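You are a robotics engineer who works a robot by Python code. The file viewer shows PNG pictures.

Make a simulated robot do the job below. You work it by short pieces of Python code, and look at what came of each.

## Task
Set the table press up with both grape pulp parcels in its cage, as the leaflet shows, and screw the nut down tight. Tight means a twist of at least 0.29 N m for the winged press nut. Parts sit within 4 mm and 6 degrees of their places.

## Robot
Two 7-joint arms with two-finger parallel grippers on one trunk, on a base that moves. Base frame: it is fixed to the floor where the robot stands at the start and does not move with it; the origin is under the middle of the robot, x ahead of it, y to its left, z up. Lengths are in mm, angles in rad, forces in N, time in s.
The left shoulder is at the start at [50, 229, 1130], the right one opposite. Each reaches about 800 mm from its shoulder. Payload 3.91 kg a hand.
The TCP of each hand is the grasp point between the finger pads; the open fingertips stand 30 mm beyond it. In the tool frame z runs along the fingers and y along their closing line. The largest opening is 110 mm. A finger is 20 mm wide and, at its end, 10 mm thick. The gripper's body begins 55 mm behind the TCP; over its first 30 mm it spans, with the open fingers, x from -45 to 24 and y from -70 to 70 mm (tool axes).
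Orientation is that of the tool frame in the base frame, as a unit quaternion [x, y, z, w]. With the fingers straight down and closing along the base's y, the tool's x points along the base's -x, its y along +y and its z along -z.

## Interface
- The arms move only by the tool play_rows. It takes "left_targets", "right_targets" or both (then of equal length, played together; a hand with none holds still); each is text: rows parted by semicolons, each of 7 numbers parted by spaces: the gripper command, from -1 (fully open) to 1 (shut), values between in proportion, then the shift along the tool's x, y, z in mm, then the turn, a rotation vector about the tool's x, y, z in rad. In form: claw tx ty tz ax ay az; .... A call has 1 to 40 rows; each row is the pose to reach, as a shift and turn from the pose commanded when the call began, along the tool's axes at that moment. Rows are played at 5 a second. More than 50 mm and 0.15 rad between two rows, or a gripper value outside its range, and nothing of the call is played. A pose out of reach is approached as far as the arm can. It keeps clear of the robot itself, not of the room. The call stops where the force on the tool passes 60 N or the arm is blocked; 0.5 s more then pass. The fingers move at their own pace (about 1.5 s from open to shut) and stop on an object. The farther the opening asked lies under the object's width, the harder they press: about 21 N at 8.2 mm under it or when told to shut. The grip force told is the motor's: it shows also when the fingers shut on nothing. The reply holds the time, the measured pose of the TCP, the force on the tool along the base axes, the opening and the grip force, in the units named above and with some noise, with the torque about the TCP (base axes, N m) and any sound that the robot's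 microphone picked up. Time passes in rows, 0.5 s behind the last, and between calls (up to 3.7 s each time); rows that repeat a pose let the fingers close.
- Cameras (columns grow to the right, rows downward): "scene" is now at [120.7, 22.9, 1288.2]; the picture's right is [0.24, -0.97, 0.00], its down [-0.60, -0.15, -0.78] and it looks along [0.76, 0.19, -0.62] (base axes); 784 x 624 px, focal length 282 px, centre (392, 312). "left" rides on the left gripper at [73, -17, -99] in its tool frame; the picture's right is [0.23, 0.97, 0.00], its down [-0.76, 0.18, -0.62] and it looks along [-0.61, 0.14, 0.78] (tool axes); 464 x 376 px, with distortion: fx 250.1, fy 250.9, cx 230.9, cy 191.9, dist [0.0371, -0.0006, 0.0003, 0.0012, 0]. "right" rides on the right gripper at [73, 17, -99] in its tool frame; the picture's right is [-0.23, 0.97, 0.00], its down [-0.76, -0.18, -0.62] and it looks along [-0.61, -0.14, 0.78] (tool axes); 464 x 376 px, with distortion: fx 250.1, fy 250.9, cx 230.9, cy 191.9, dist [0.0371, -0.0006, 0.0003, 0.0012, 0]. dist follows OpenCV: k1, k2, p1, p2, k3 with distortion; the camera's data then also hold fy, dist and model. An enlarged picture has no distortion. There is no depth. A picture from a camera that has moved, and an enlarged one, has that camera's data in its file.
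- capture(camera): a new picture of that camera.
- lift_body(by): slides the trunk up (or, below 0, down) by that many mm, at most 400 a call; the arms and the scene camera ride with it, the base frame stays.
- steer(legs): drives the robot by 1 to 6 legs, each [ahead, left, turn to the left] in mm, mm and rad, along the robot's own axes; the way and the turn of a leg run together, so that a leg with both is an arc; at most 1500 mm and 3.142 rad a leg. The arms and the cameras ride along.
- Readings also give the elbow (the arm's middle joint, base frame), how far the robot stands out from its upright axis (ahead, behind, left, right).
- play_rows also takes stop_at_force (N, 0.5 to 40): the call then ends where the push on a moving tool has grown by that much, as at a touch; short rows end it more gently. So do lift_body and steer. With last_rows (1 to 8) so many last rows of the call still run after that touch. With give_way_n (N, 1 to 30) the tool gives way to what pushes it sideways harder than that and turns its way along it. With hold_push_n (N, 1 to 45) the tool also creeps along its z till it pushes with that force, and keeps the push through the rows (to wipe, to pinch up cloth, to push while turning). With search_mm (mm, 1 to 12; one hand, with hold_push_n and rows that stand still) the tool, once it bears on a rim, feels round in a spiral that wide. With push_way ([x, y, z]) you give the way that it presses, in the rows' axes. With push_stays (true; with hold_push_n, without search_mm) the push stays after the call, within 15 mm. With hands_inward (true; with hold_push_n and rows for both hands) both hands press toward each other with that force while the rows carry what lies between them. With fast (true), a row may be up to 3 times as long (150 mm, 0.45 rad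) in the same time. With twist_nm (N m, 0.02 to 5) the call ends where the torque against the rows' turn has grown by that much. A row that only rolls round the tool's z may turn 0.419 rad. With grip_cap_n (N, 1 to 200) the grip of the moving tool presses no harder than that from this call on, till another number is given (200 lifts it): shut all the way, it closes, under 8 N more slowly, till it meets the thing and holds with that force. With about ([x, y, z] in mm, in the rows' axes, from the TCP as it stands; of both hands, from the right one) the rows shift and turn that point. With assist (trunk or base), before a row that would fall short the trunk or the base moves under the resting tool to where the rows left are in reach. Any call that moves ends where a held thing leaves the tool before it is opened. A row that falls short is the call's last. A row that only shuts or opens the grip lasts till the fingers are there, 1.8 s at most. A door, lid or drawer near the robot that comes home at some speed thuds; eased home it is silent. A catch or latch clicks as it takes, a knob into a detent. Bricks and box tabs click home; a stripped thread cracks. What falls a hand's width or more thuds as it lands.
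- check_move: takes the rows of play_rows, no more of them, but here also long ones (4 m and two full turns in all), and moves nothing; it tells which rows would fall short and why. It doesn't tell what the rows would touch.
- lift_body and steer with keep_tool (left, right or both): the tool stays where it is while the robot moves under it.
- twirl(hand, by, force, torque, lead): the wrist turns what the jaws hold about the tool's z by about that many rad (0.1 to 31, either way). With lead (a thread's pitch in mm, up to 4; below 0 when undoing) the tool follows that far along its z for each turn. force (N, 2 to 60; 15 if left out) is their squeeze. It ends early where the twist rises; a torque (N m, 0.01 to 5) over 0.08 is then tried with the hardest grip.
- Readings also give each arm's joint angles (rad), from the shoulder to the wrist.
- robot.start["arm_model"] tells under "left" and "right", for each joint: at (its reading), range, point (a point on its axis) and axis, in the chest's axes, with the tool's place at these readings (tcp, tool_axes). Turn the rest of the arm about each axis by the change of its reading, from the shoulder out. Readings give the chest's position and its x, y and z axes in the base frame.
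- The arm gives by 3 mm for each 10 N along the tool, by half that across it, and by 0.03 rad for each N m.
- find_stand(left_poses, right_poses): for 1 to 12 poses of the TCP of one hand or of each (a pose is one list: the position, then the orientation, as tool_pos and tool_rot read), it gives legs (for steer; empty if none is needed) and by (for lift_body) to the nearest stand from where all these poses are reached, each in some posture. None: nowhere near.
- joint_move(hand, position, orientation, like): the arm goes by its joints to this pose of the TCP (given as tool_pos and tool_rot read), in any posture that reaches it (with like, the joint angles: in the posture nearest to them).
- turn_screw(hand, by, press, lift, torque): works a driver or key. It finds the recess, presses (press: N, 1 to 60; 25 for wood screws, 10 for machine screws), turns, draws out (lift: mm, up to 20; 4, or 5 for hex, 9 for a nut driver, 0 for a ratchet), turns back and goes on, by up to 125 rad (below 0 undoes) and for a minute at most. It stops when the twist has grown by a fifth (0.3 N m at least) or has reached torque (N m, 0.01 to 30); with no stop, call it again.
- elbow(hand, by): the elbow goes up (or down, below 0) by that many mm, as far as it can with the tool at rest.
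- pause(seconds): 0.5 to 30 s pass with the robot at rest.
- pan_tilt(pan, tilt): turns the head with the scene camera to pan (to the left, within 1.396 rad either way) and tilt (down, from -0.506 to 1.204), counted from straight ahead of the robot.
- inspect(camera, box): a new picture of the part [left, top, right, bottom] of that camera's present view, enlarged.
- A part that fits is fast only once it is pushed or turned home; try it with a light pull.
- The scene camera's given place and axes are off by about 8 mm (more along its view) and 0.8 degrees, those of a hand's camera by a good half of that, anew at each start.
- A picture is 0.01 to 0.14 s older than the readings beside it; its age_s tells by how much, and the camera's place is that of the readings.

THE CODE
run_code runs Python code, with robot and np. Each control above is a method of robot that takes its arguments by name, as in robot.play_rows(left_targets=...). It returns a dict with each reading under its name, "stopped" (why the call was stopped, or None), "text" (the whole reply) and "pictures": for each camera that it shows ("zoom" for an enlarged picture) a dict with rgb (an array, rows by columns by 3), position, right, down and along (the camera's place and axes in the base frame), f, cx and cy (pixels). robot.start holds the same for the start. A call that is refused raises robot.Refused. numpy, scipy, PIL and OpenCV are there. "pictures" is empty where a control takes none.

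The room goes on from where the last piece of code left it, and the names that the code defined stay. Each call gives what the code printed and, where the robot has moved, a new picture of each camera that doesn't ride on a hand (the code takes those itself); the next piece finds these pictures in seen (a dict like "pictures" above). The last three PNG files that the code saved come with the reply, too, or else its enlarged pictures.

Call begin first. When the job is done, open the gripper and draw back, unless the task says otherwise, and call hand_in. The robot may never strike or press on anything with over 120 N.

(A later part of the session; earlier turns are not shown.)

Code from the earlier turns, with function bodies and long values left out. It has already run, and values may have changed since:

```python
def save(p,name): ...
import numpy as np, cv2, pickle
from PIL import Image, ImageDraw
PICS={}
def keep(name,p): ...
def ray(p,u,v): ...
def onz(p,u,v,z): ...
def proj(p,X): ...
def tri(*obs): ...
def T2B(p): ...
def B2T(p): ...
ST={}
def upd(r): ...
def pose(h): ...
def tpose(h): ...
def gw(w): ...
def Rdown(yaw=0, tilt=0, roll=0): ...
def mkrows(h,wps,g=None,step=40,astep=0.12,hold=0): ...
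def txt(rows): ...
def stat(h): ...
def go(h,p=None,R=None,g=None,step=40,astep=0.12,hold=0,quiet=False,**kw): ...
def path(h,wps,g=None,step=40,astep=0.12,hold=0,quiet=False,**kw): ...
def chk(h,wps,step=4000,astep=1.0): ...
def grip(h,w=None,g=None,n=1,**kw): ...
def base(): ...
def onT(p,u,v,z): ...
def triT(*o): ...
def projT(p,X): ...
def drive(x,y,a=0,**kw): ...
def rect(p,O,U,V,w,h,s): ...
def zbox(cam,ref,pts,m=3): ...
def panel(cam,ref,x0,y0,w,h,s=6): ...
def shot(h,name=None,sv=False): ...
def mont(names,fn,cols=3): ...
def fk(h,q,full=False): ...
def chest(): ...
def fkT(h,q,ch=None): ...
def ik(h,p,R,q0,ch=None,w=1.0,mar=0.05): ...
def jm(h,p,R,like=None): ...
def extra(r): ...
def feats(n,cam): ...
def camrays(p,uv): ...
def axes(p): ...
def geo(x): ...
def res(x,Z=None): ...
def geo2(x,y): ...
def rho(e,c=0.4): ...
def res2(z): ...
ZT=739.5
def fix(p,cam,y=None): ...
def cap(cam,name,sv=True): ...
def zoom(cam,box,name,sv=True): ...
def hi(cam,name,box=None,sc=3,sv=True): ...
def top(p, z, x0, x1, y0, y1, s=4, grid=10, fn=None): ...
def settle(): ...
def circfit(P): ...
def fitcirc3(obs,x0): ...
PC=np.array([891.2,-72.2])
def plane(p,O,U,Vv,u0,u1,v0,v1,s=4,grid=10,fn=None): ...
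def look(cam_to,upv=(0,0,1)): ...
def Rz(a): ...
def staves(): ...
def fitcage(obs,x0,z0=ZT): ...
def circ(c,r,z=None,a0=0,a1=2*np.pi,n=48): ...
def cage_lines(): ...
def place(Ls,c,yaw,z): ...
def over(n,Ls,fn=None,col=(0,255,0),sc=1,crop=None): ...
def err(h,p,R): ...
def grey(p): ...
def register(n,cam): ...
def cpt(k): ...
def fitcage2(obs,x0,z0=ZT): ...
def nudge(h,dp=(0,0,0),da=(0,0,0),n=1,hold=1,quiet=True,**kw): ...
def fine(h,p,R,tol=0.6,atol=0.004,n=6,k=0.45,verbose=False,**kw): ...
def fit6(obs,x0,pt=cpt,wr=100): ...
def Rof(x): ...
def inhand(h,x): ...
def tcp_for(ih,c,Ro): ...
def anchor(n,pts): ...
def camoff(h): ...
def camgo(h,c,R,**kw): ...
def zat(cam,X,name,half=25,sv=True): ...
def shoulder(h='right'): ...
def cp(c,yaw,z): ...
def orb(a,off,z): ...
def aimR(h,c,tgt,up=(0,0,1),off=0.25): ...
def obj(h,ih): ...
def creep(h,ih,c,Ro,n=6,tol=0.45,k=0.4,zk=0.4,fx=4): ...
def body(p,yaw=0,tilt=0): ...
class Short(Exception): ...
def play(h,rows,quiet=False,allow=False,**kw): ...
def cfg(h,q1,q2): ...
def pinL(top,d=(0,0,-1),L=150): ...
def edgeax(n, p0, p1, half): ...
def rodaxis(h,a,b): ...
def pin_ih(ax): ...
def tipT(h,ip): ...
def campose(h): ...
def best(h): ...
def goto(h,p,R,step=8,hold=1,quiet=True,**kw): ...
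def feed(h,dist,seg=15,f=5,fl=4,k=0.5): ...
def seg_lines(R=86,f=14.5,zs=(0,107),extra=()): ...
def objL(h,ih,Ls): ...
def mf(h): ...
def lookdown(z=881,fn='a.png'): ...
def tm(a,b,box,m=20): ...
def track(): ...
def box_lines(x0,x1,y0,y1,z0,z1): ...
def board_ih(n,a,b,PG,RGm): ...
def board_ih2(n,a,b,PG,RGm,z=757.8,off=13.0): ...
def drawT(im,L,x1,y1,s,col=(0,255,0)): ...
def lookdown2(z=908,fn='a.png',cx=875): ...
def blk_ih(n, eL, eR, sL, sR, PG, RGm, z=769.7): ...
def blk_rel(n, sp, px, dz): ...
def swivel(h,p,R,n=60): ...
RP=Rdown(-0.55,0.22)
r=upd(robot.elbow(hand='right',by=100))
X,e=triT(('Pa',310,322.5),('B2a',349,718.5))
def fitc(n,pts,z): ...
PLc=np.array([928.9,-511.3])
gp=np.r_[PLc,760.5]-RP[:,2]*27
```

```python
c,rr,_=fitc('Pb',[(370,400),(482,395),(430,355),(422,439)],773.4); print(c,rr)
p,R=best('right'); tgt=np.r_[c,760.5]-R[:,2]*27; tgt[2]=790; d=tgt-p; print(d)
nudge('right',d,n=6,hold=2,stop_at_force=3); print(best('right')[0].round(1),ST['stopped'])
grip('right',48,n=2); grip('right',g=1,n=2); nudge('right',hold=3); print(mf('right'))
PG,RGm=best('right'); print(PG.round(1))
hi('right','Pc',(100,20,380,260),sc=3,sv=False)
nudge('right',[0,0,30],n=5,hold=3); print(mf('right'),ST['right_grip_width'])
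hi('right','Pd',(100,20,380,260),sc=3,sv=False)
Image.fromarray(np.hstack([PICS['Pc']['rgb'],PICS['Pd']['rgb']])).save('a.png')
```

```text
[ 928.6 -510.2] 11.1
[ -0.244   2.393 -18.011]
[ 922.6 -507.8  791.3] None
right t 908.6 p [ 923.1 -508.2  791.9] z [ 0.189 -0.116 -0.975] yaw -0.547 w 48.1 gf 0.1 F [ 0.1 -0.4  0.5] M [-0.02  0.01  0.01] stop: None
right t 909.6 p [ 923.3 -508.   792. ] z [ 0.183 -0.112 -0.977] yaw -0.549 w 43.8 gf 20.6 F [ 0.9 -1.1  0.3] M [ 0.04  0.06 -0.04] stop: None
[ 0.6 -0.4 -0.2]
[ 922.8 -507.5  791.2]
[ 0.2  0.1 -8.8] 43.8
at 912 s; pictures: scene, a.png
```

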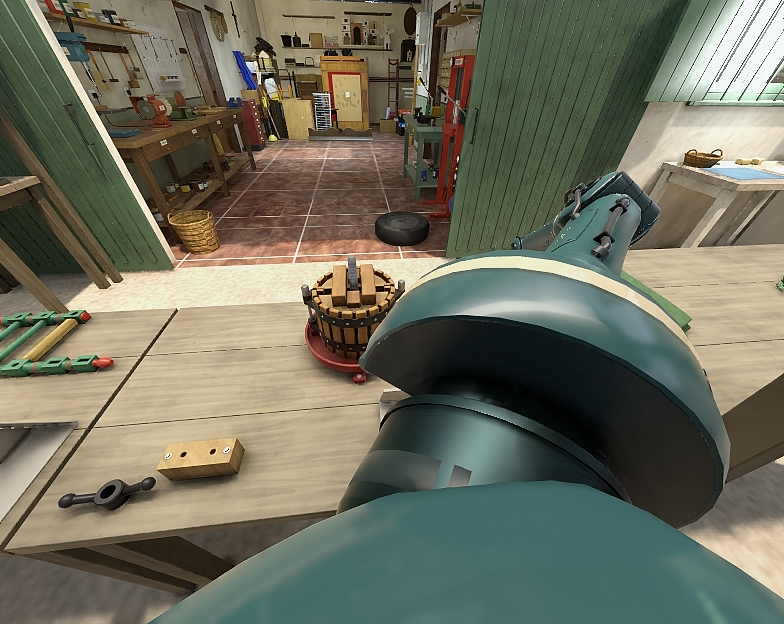

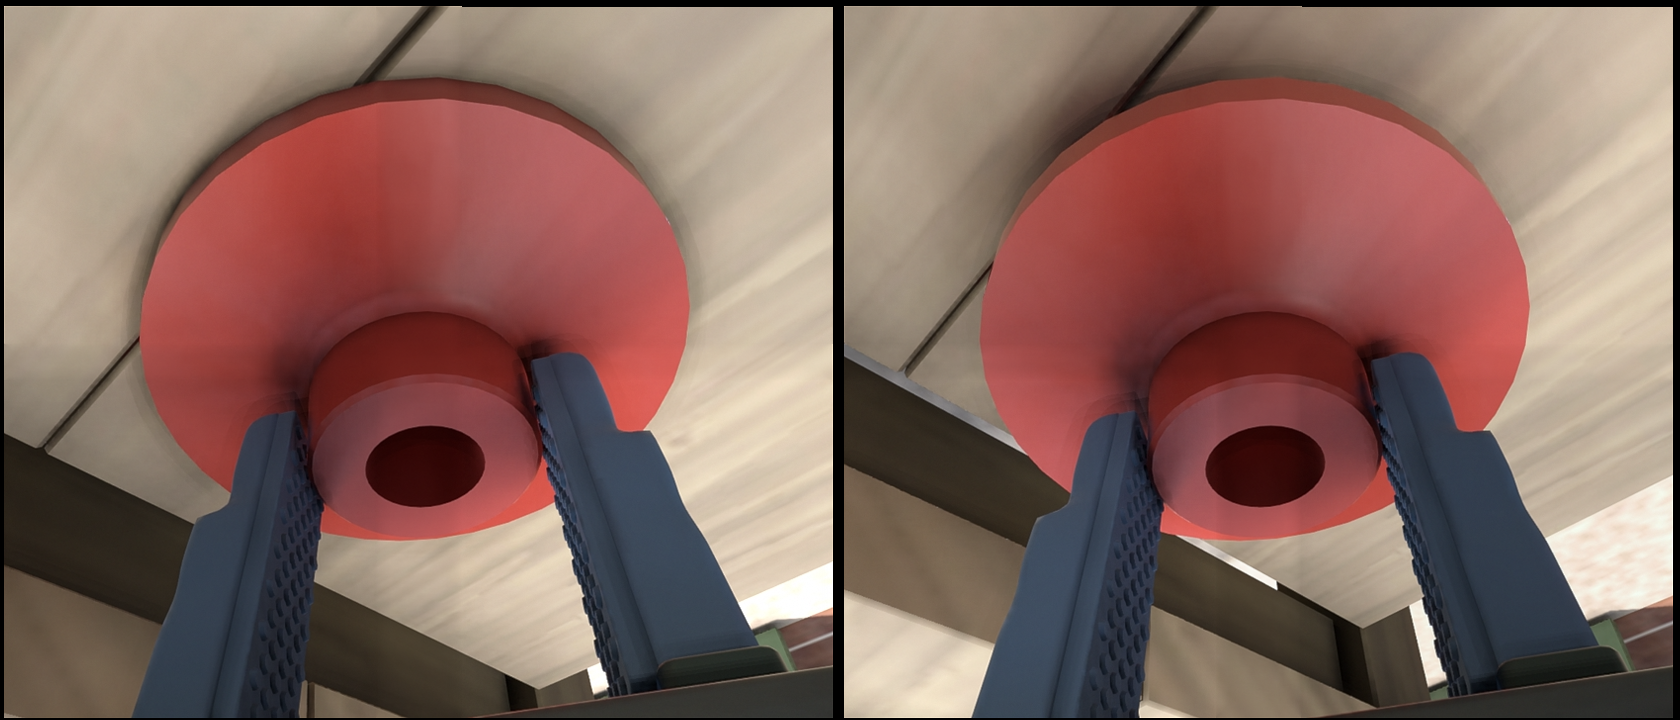

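```python
c,rr,_=fitc('Pc',[(365,470),(485,463),(430,426),(421,507)],773.4); print(c,rr)
IHP=(RGm.T@(np.r_[c,ZT]-PG),RGm.T); print(IHP[0])
pT,RTt=tcp_for(IHP,[PC[0],PC[1],1001],np.eye(3)); print(pT)
chk('right',[([915,-380,880],RTt),([900,-300,1070],RTt),(pT+[0,0,20],RTt),(pT+[0,0,-59],RTt)])
path('right',[([915,-380,880],RTt),([905,-320,1000],RTt)],step=15,hold=2); base(); print(ST['right_joint angles'],mf('right'))
hi('right','Pd',(100,20,380,260),sc=3)
```

```text
[ 927.3 -510. ] 11.0
[ 6.002  0.215 51.628]
[ 886.655  -69.655 1052.714]
every row is in reach
right t 916.7 p [ 904.  -321.8 1000.1] z [ 0.183 -0.112 -0.977] yaw -0.549 w 43.8 gf 21.4 F [ 0.5 -0.3 -9.1] M [-0.01  0.05  0.01] stop: None
base T [ 214.9 -113.5] hd 0.998 chest z 1162.4 out [415.0, 295.0, 573.0, 725.0] travel [-382.0, 121.0] elb [-127.  296. 1226.] [ 612. -422. 1279.]
[0.74, 2.135, -1.164, 1.625, 1.773, -1.138, 1.136] [-0.2  0.1 -8.5]
at 917 s; pictures: scene, Pd.png
```

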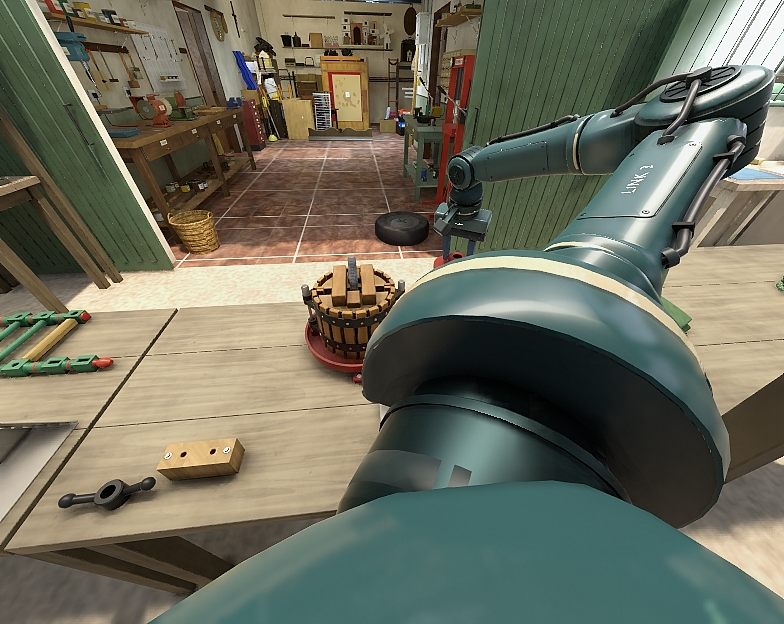

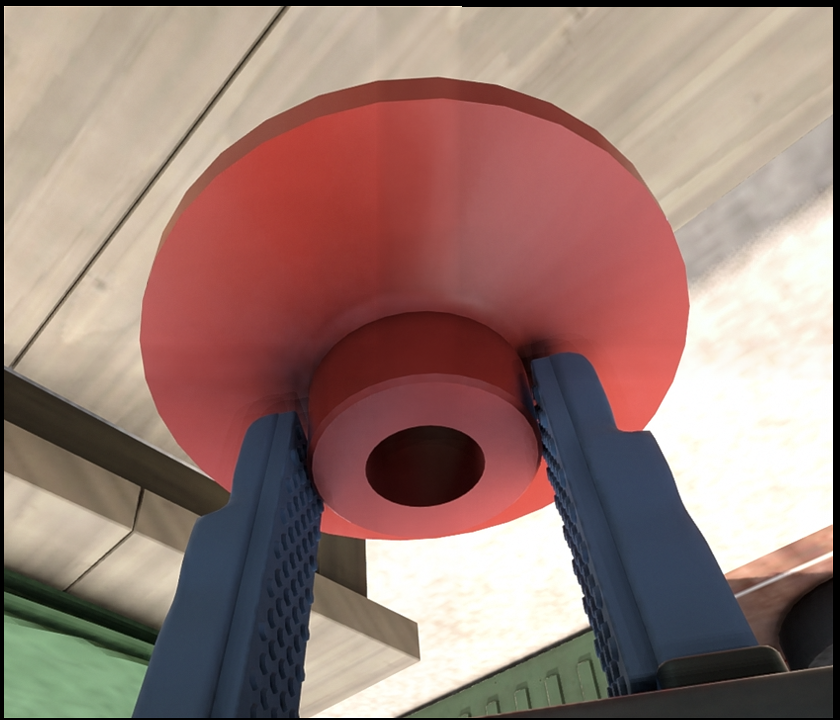

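```python
path('right',[([895,-260,1072],RTt),(pT+[0,0,18],RTt)],step=15,hold=2); base(); print(ST['right_joint angles'],mf('right'))
goto('right',pT+[0,0,6],RTt,step=4,hold=2,stop_at_force=4)
hi('right','Pe',(60,0,420,260),sc=2.5)
hi('scene','S1',(300,200,410,320),sc=6)
```

```text
right t 921.3 p [ 886.5  -68.5 1067.6] z [ 0.183 -0.112 -0.977] yaw -0.549 w 43.8 gf 20.6 F [-0.7  0.2 -8.4] M [0.04 0.06 0.  ] stop: None
base T [ 214.9 -113.6] hd 0.998 chest z 1162.4 out [459.0, 295.0, 573.0, 574.0] travel [-382.0, 121.0] elb [-127.  296. 1226.] [ 701. -307. 1278.]
[-0.269, 1.976, 0.197, 1.604, 1.742, -1.492, 1.674] [ 0.4  0.4 -8.6]
  goto right [ 886.7  -69.6 1060.6] err [-0.  -0.  -1.9] [-0.     0.    -0.001] F [-0.1 -0.2 -8.8]
at 923 s; pictures: scene, Pe.png, S1.png
```

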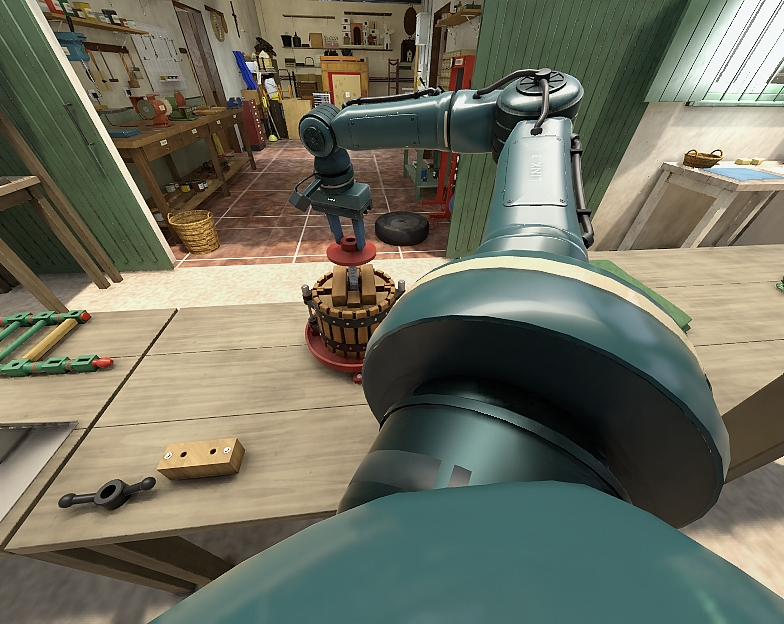

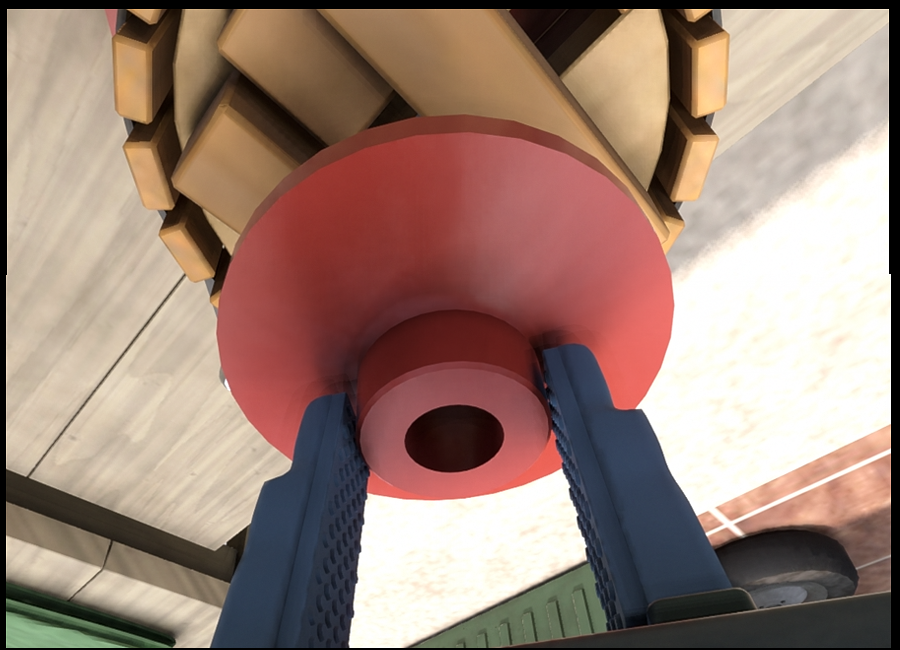

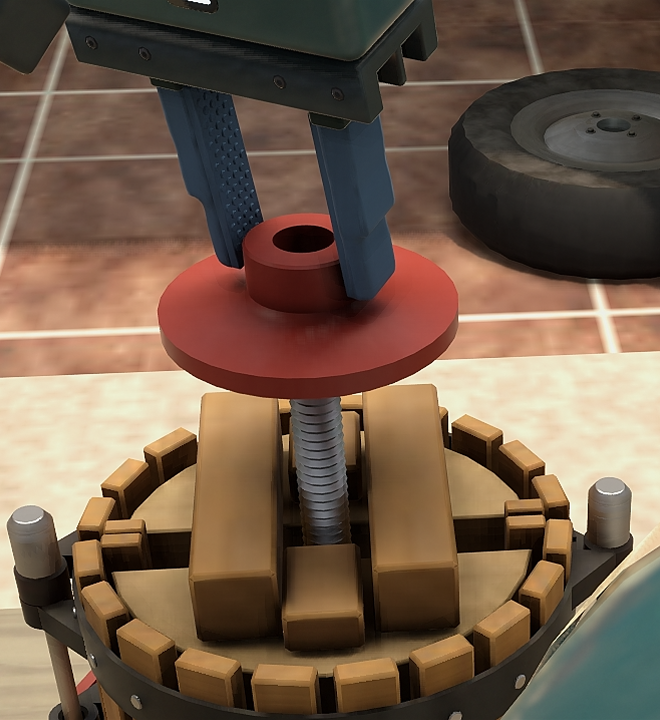

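```python
zt=best('right')[0][2]-51.7+34
H=onT('S1',303,239,zt); print('hole',H.round(1),zt)
for z in (930,950,970,zt): print(z,projT('S1',np.array([[PC[0],PC[1],z]])).round(1))
g=PICS['S1']['rgb']; Image.fromarray(cv2.resize(g[190:560,200:430],None,fx=3,fy=3,interpolation=cv2.INTER_CUBIC)).save('a.png')
c,rr,_=fitc('Pe',[(405,441),(504,436),(458,405),(451,472)],zt); print(c,rr)
top('Pe',942,800,960,-150,20,s=5,fn='b.png')
```

```text
hole [ 886.5  -73.9 1042.9] 1042.8870256161495
930 [[321.2 494.9]]
950 [[317.5 452.7]]
970 [[313.7 408.9]]
1042.8870256161495 [[298.3 233.2]]
[890.8 -72.4] 10.9
at 923 s; pictures: a.png, b.png
```

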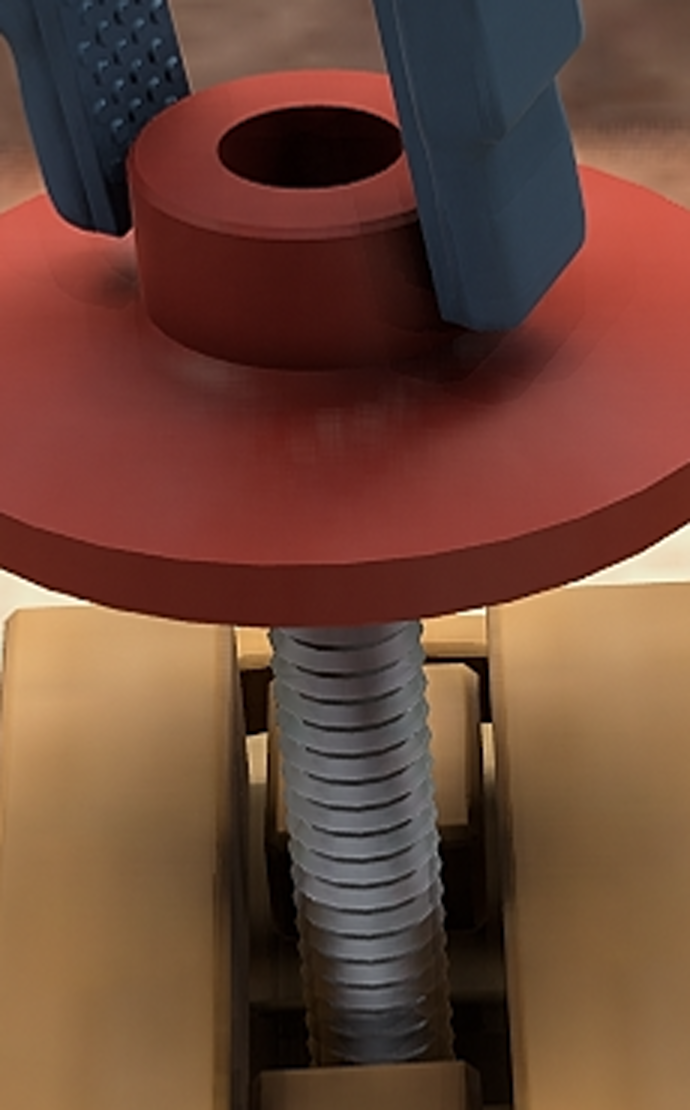

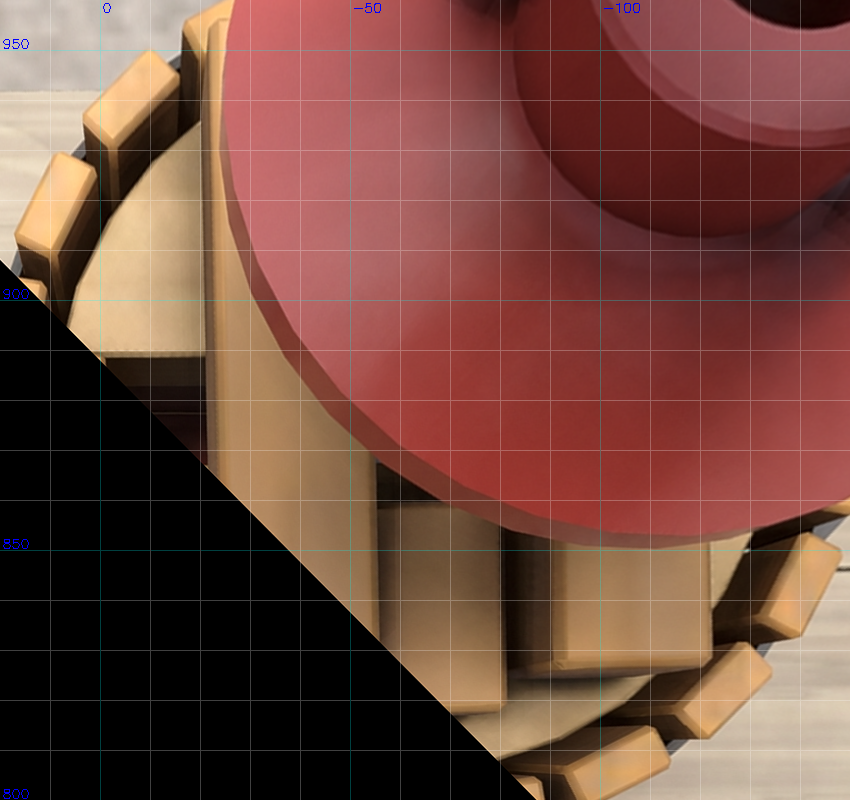

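```python
nudge('right',[0.2,0.6,0],hold=2)
ok=feed('right',56,seg=8,f=4,fl=4)
print(ok,best('right')[0].round(1))
hi('right','Pe',(100,20,380,260),sc=3)
hi('scene','S1',(300,200,410,320),sc=6)
```

```text
8 [ 888.6  -69.3 1051. ] [ 0.  -0.  -8.9] [0.06 0.03 0.01]
16 [ 887.2  -70.4 1042.4] [ 0.1 -0.  -8.6] [0.05 0.02 0.02]
24 [ 888.3  -68.4 1037.1] [-0.3 -0.4 -9. ] [ 0.03  0.04 -0.02]
right t 928.5 p [ 887.5  -69.  1034.5] z [ 0.183 -0.112 -0.977] yaw -0.549 w 43.8 gf 21.1 F [-0.4  0.6 -9.4] M [0.03 0.05 0.02] stop: stopped in row 3 (right hand): the force on the tool changed by as much as was asked; the commanded pose now lies on the row's line, as far along as the tool got
  >> stopped in row 3 (right hand): the force on the tool changed by as much as was asked; the commanded pose now lies on the row's line, as far along as the tool got
32 [ 887.5  -69.  1034.5] [-0.4  0.6 -9.4] [0.03 0.05 0.02]
False [ 887.5  -69.6 1033.5]
at 929 s; pictures: scene, Pe.png, S1.png
```

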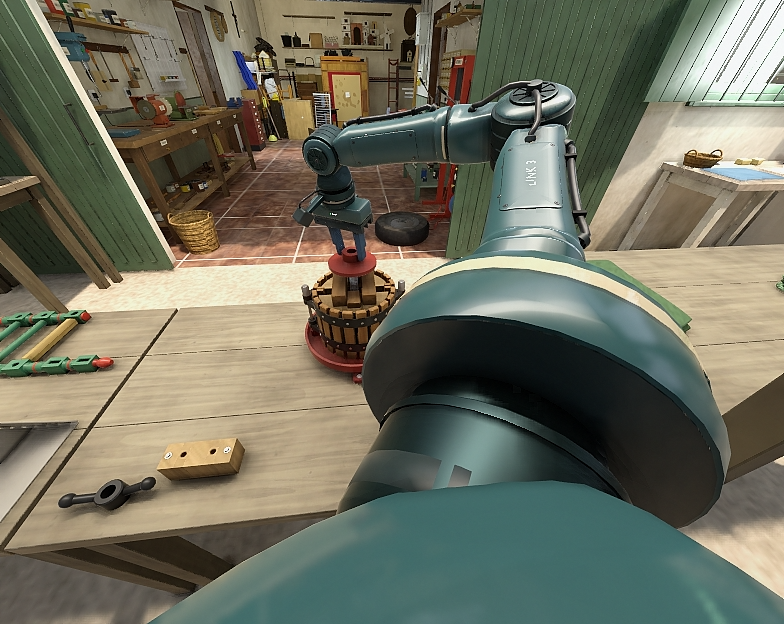

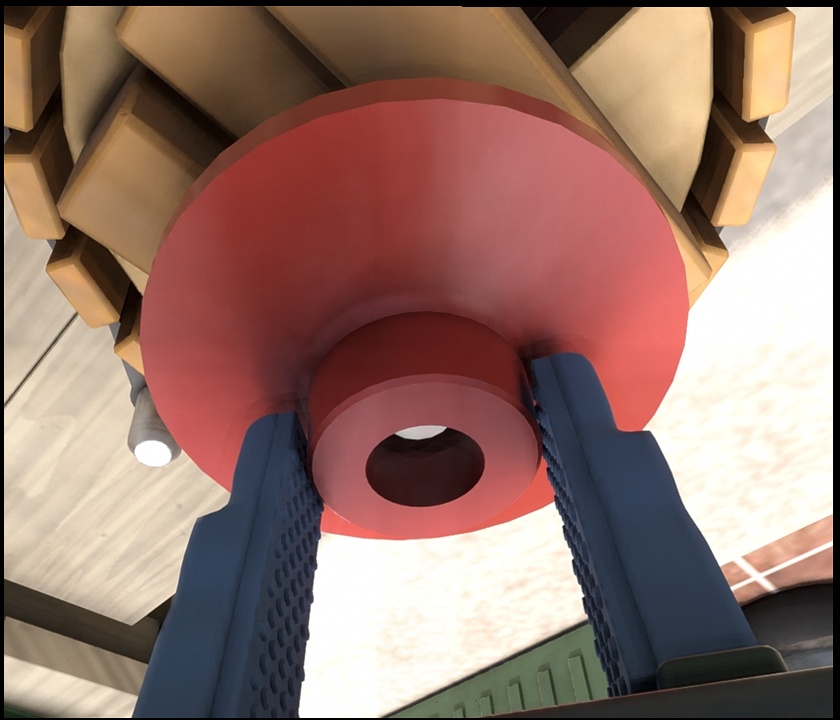

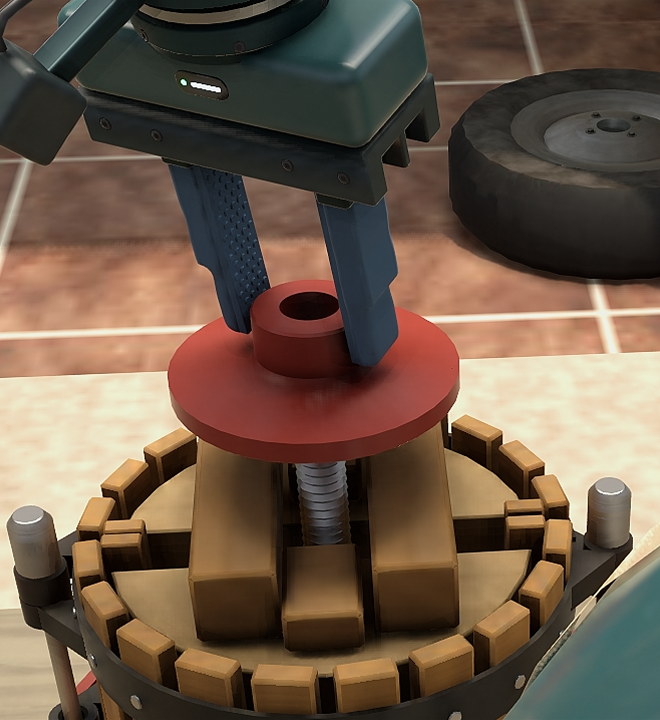

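```python
zt=best('right')[0][2]-51.7+34
c,rr,_=fitc('Pe',[(365,470),(485,463),(430,426),(421,507)],zt); print(c,rr)
print(fitc('Pe',[(396,434),(408,438.5),(421,440),(436,437),(447,428)],1001))
print(onT('Pe',421,440,1001).round(1), B2T(PICS['Pe']['position']).round(1))
for i in range(8):
    r=nudge('right',[0,0,-1],hold=3); F=mf('right'); print(best('right')[0].round(1),F,B2T(ST['right_torque']).round(2))
    if F[2]>-4.5 or np.hypot(*F[:2])>3: break
```

```text
[892.1 -73.8] 11.1
(array([892.9, -74.3]), np.float64(6.5), np.float64(0.16))
[ 897.7  -78.6 1001. ] [ 811.5   -9.2 1110.1]
[ 887.5  -69.6 1031.5] [-0.2 -0.  -8.9] [ 0.01  0.04 -0.02]
[ 887.6  -69.5 1030.4] [-1.4  0.9 -9. ] [0.08 0.13 0.01]
[ 887.3  -69.4 1030.5] [-2.4  1.1 -8.6] [0.05 0.13 0.02]
[ 888.1  -68.9 1028.1] [ 0.1  0.3 -9.2] [0.01 0.05 0.  ]
[ 887.6  -69.5 1026.9] [-1.5  0.6 -8.8] [0.02 0.12 0.  ]
[ 887.3  -69.8 1026.1] [-2.5  2.4 -8.1] [ 0.08  0.11 -0.01]
at 934 s; pictures: scene
```

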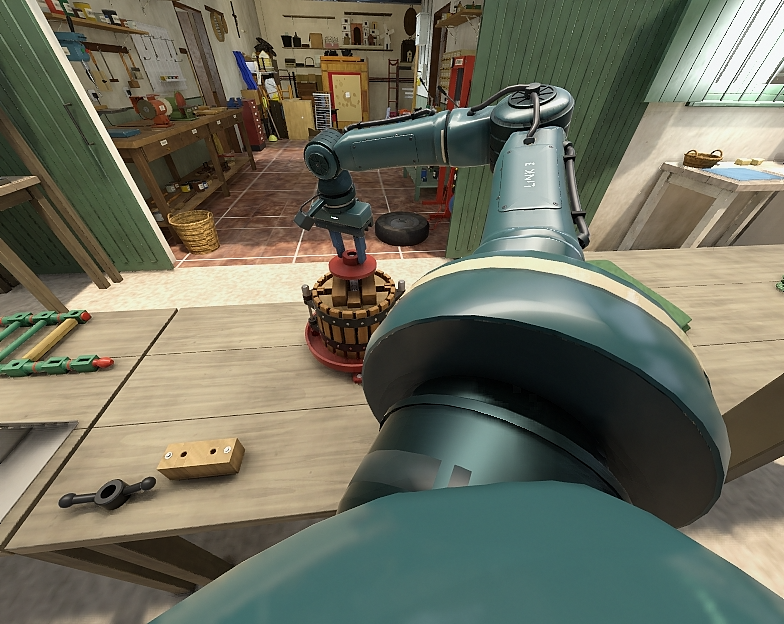

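```python
nudge('right',[-0.8,0.6,0],hold=2); print(mf('right'))
c=np.zeros(2)
for i in range(20):
    r=nudge('right',[c[0],c[1],-2],hold=3); F=mf('right'); p=best('right')[0]; print(p.round(1),F,B2T(ST['right_torque']).round(2))
    c=np.clip(F[:2]*0.25,-0.5,0.5)*(np.abs(F[:2])>0.8)
    if F[2]>-4.5 or np.hypot(*F[:2])>5: break
hi('scene','S1',(300,200,410,320),sc=6)
```

```text
[-0.9  1.5 -9. ]
[ 886.8  -69.9 1024.4] [-0.   0.3 -8.5] [ 0.05  0.04 -0.01]
[ 886.7  -69.4 1021.3] [-0.2 -0.  -8.9] [0.04 0.02 0.  ]
[ 886.6  -69.4 1020.4] [ 0.1  0.2 -8.8] [-0.01  0.05 -0.02]
[ 888.   -69.7 1018. ] [ 0.2  0.1 -8.6] [ 0.06  0.07 -0.01]
[ 888.   -69.1 1015.6] [ 0.1  0.4 -9.2] [ 0.06  0.08 -0.02]
[ 887.7  -69.6 1012.5] [ 0.2  0.1 -8.9] [ 0.03  0.04 -0.01]
[ 886.7  -69.8 1010.3] [-0.1 -0.  -8.7] [0.02 0.1  0.01]
[ 887.8  -69.8 1009.4] [-0.9  0.3 -8.1] [ 0.02  0.06 -0.01]
[ 887.4  -69.7 1006.3] [ 0.2  0.1 -8.7] [0.05 0.04 0.01]
[ 887.6  -68.9 1005.1] [-0.1 -0.  -9. ] [ 0.02 -0.    0.01]
[ 887.2  -68.6 1003.1] [-0.1 -0.1 -8.9] [0.02 0.03 0.01]
[ 887.3  -68.6 1000.3] [-0.4 -0.1 -9. ] [0.01 0.06 0.02]
[887.5 -69.  997.7] [ 0.2 -0.2 -8.7] [0.01 0.07 0.01]
[886.8 -69.4 996.7] [-0.4  0.  -9.1] [-0.01  0.07  0.01]
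[887.4 -68.6 995. ] [-0.4 -0.2 -8.6] [ 0.03 -0.01  0.01]
[886.9 -68.8 995. ] [ 1.4  1.1 -3.8] [0.07 0.01 0.02]
at 949 s; pictures: scene, S1.png
```

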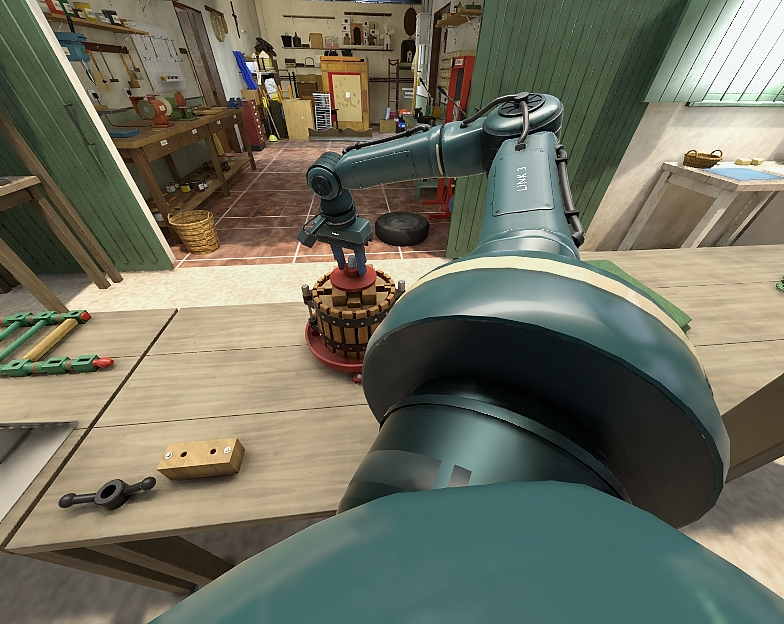

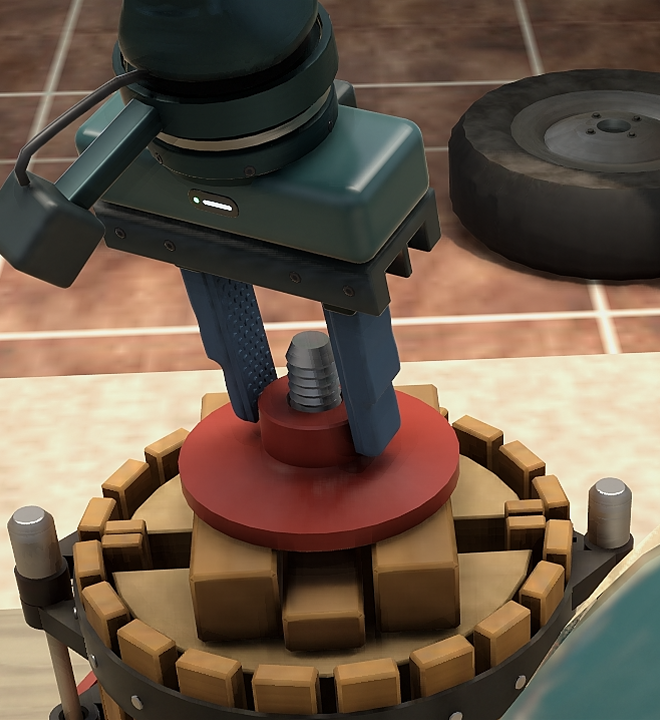

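```python
nudge('right',[0.3,0.3,-1.2],hold=3); print(mf('right'))
grip('right',48,n=2); grip('right',60,n=2)
hi('right','Pf',(100,20,380,300),sc=3)
nudge('right',[0,0,50],n=6,hold=1,stop_at_force=4)
go('right',[890,-72,1080],RTt,quiet=True)
hi('scene','S1',(300,220,410,340),sc=6)
lookdown2(950,cx=865); base()
```

```text
[ 0.1  0.2 -0.4]
right t 952.0 p [886.9 -68.7 993.9] z [ 0.185 -0.112 -0.976] yaw -0.549 w 47.7 gf 0.1 F [0.3 1.1 0.1] M [ 0.01  0.02 -0.01] stop: None
right t 952.8 p [887.  -68.6 994.2] z [ 0.182 -0.112 -0.977] yaw -0.555 w 59.7 gf 0.0 F [-0.5 -0.4 -0.4] M [-0.02  0.    0.02] stop: None
base T [ 214.9 -113.5] hd 0.998 chest z 1161.9 out [504.0, 295.0, 574.0, 652.0] travel [-381.0, 122.0] elb [-127.  296. 1226.] [ 719. -227. 1282.]
at 958 s; pictures: scene, Pf.png, S1.png, a.png
```

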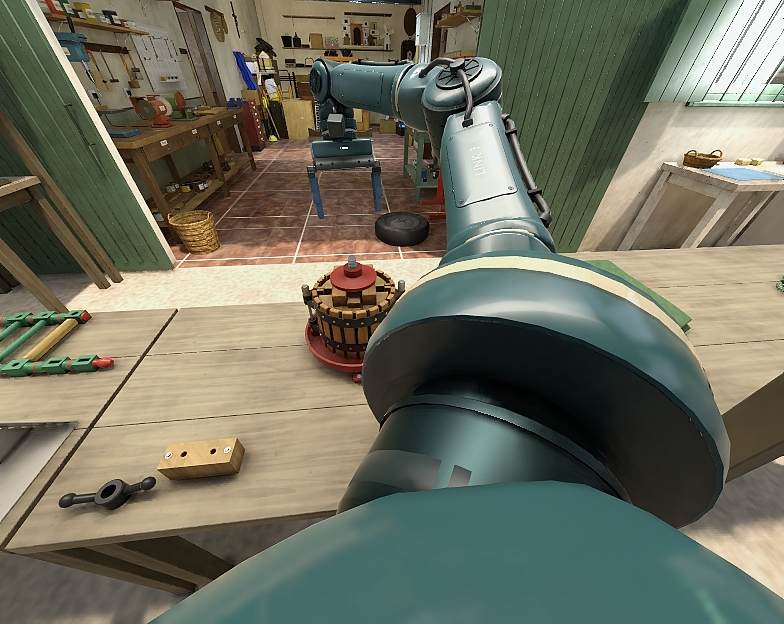

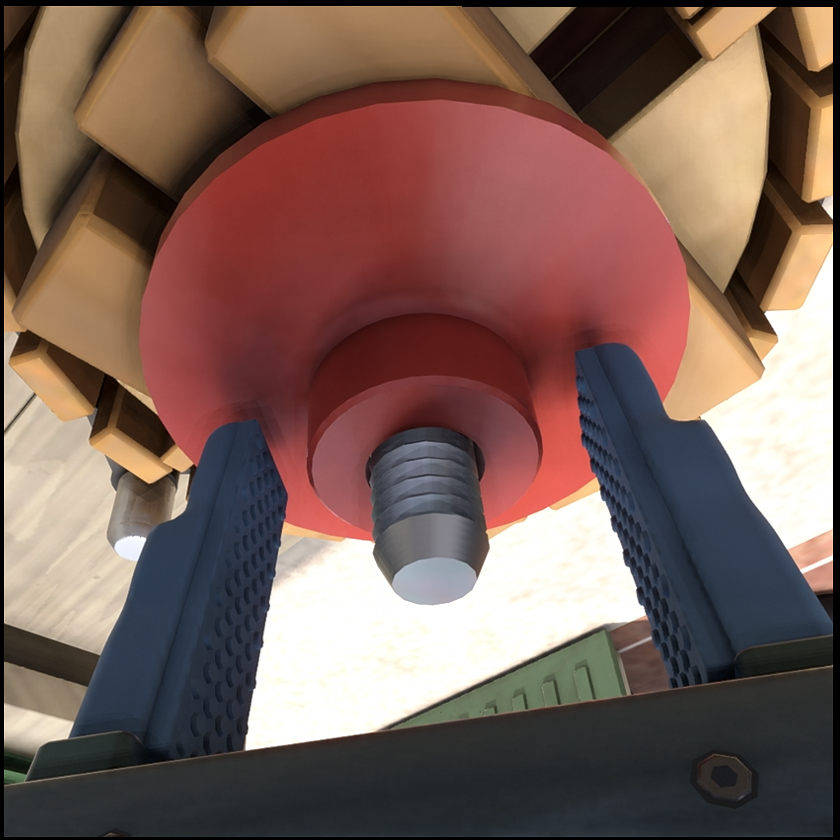

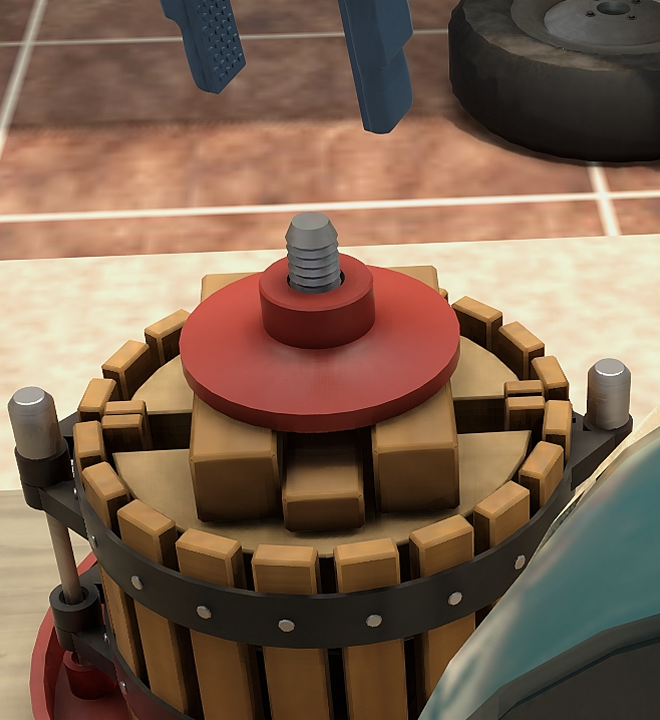

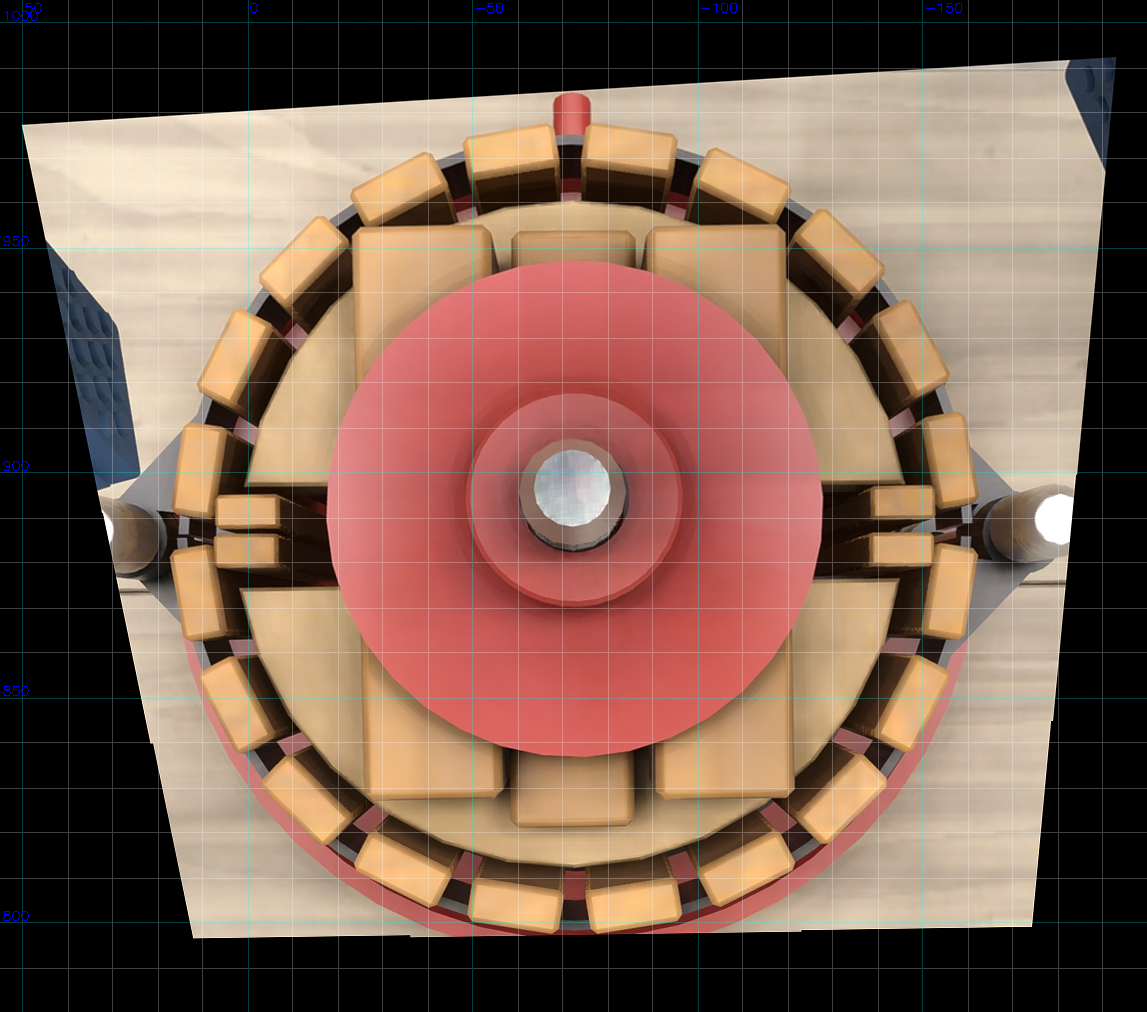

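```python
p,R=body([470,-150,1150],0.8); print(p)
chk('right',[([800,0,1140],Rdown(0.6,0)),(p,R)])
path('right',[([800,0,1140],Rdown(0.6,0)),(p,R)],g=-1); base(); print(ST['right_joint angles'])
upd(robot.pan_tilt(pan=0.3,tilt=0.5)); cap('scene','a')
upd(robot.pan_tilt(pan=1.35,tilt=0.5)); cap('scene','b')
upd(robot.pan_tilt(pan=-0.6,tilt=0.6))
```

```text
[ 595.706  200.156 1150.   ]
every row is in reach
right t 961.2 p [ 595.2  201.6 1152.2] z [-0.006  0.006 -1.   ] yaw 1.791 w 109.9 gf 0.0 F [-0.5 -1.3  0.1] M [0.   0.   0.01] stop: None
base T [ 214.9 -113.5] hd 0.998 chest z 1161.0 out [528.0, 295.0, 574.0, 449.0] travel [-381.0, 122.0] elb [-130.  298. 1230.] [ 692.  -84. 1286.]
[-1.068, 2.559, 1.431, 1.548, 1.988, -1.714, 0.173]
at 967 s; pictures: scene, a.png, b.png
```

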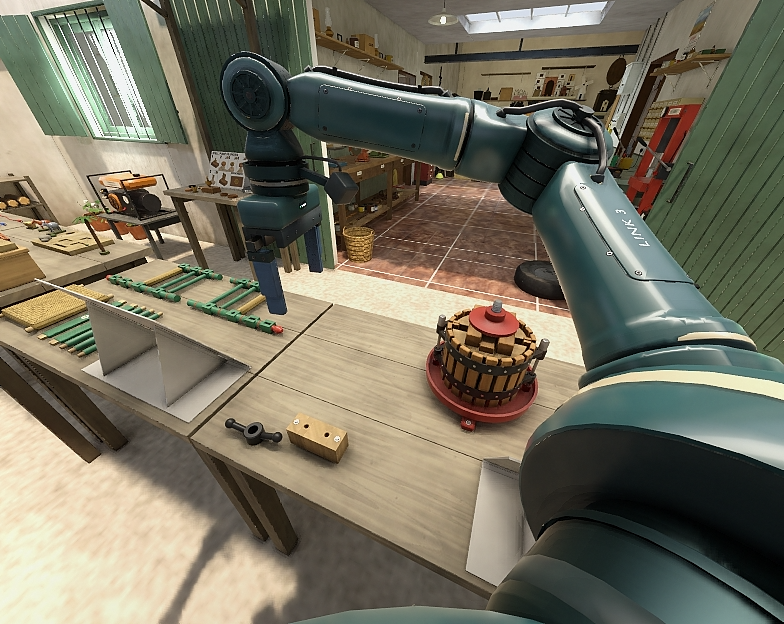

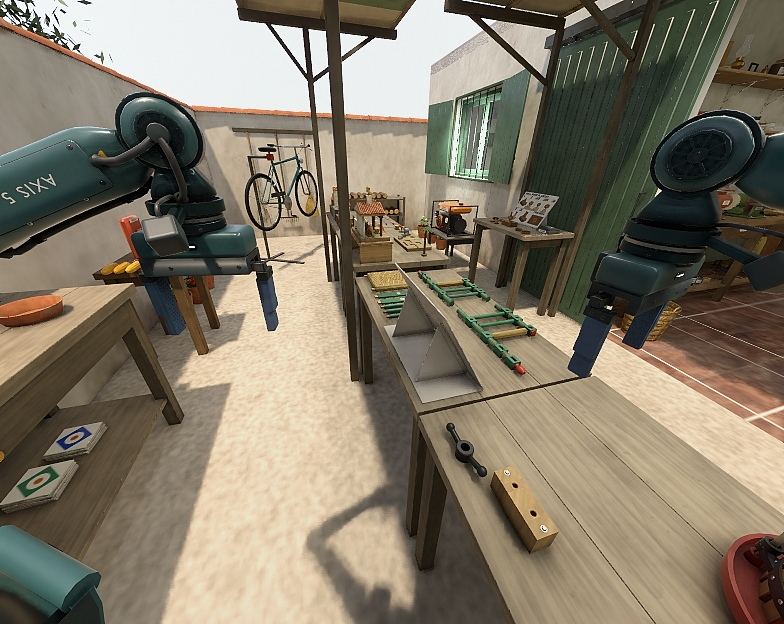

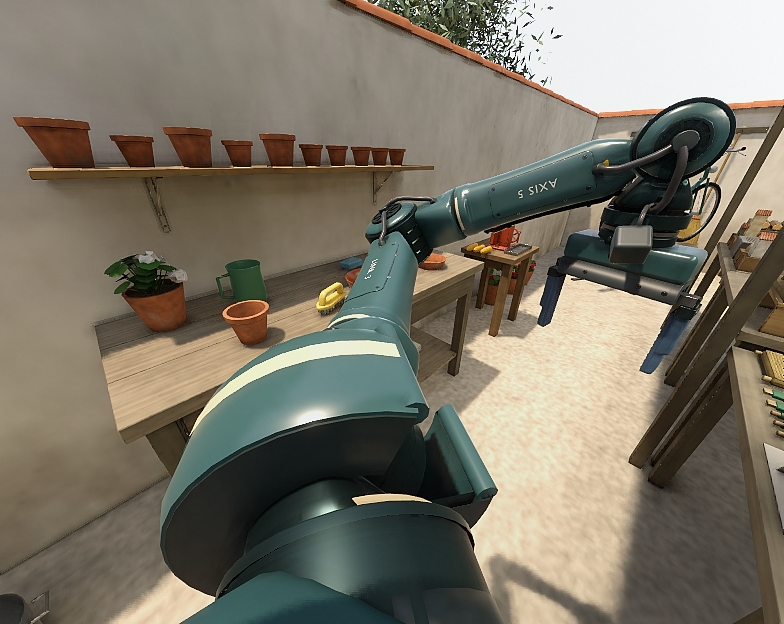

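```python
path('right',[([800,0,1140],Rdown(0.6,0.1)),([910,-270,1110],Rdown(0,0.25))],quiet=True); base(); print(ST['right_joint angles'])
e=B2T(ST['right_elbow']); r=upd(robot.elbow(hand='right',by=float(1150-e[2]))); base(); print(ST['right_joint angles'])
```

```text
base T [ 214.9 -113.5] hd 0.998 chest z 1161.2 out [415.0, 295.0, 574.0, 721.0] travel [-381.0, 122.0] elb [-128.  298. 1228.] [ 659. -404. 1126.]
[-0.977, 1.286, 1.625, 1.587, 1.213, -1.988, 0.576]
base T [ 214.9 -113.5] hd 0.998 chest z 1161.3 out [414.0, 295.0, 574.0, 721.0] travel [-381.0, 122.0] elb [-128.  298. 1228.] [ 654. -412. 1129.]
[-1.054, 1.286, 1.674, 1.587, 1.236, -1.967, 0.583]
at 972 s; pictures: scene
```

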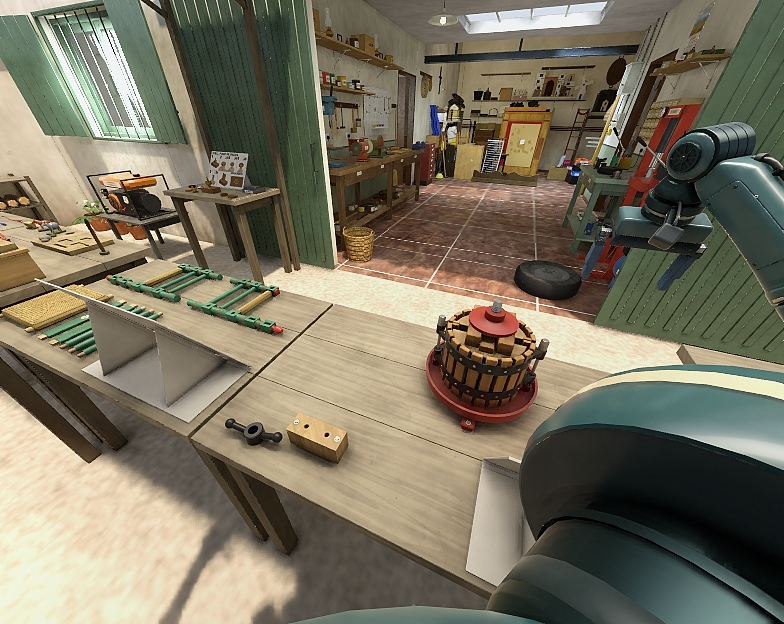

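```python
go('right',[925,-160,1130],Rdown(0,0.3),quiet=True); base(); q=np.array(ST['right_joint angles']); print(q)
qn=q.copy(); qn[0]+=np.pi; qn[1]=np.pi-q[1]; qn[2]-=np.pi
p,R=tpose('right'); print(qn, fkT('right',qn)[0].round(), p.round())
for s in np.linspace(0,1,7): print(fkT('right',q+(qn-q)*s)[0].round(), fkT('right',q+(qn-q)*s)[2][3].round())
jm('right',p,R,like=qn); base()
```

```text
base T [ 214.9 -113.5] hd 0.998 chest z 1159.9 out [415.0, 295.0, 574.0, 670.0] travel [-381.0, 122.0] elb [-128.  298. 1228.] [ 698. -358. 1164.]
[-0.955  1.534  1.463  1.56   1.29  -1.89   0.845]
[ 2.187  1.608 -1.679  1.56   1.29  -1.89   0.845] [ 924. -156. 1127.] [ 927. -155. 1127.]
[ 924. -156. 1127.] [ 699. -357. 1163.]
[ 924. -146. 1126.] [ 702. -352. 1163.]
[ 923. -141. 1130.] [ 704. -349. 1166.]
[ 924. -142. 1135.] [ 703. -349. 1170.]
[ 924. -147. 1137.] [ 702. -352. 1171.]
[ 925. -154. 1134.] [ 700. -356. 1169.]
[ 924. -156. 1127.] [ 699. -357. 1163.]
right t 979.1 p [ 926.3 -153.8 1126.8] z [ 0.298 -0.001 -0.955] yaw -0.001 w 109.9 gf 0.1 F [ 0.2 -0.2 -0.3] M [-0.    0.04 -0.02] stop: None
[-0.934, 1.539, 1.442, 1.559, 1.283, -1.888, 0.843]
base T [ 214.9 -113.5] hd 0.998 chest z 1159.5 out [416.0, 295.0, 574.0, 671.0] travel [-380.0, 123.0] elb [-126.  299. 1231.] [ 700. -357. 1164.]
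at 979 s; pictures: scene
```

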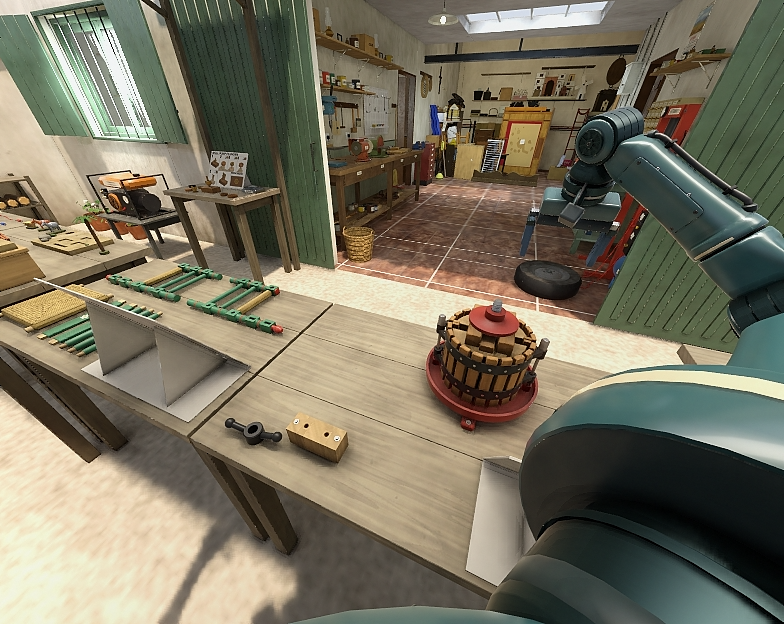

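```python
def q_(): print(np.round(ST['right_joint angles'],2), B2T(ST['right_elbow']).round())
go('right',[900,-90,1110],Rdown(0,0.3),quiet=True); q_()
upd(robot.elbow(hand='right',by=120)); q_()
go('right',[910,-180,1090],Rdown(0,0.3),quiet=True); q_()
go('right',[910,-270,1080],Rdown(0,0.3),quiet=True); q_()
```

```text
[-0.96  1.63  1.36  1.66  1.36 -1.82  1.06] [ 711. -335. 1177.]
[ 0.07  2.02 -0.07  1.65  1.76 -1.39  1.07] [ 674. -340. 1291.]
[ 0.54  2.05 -0.6   1.68  1.75 -1.32  0.87] [ 641. -392. 1283.]
[ 0.75  2.18 -0.94  1.67  1.82 -1.2   0.65] [ 600. -425. 1287.]
at 985 s; pictures: scene
```

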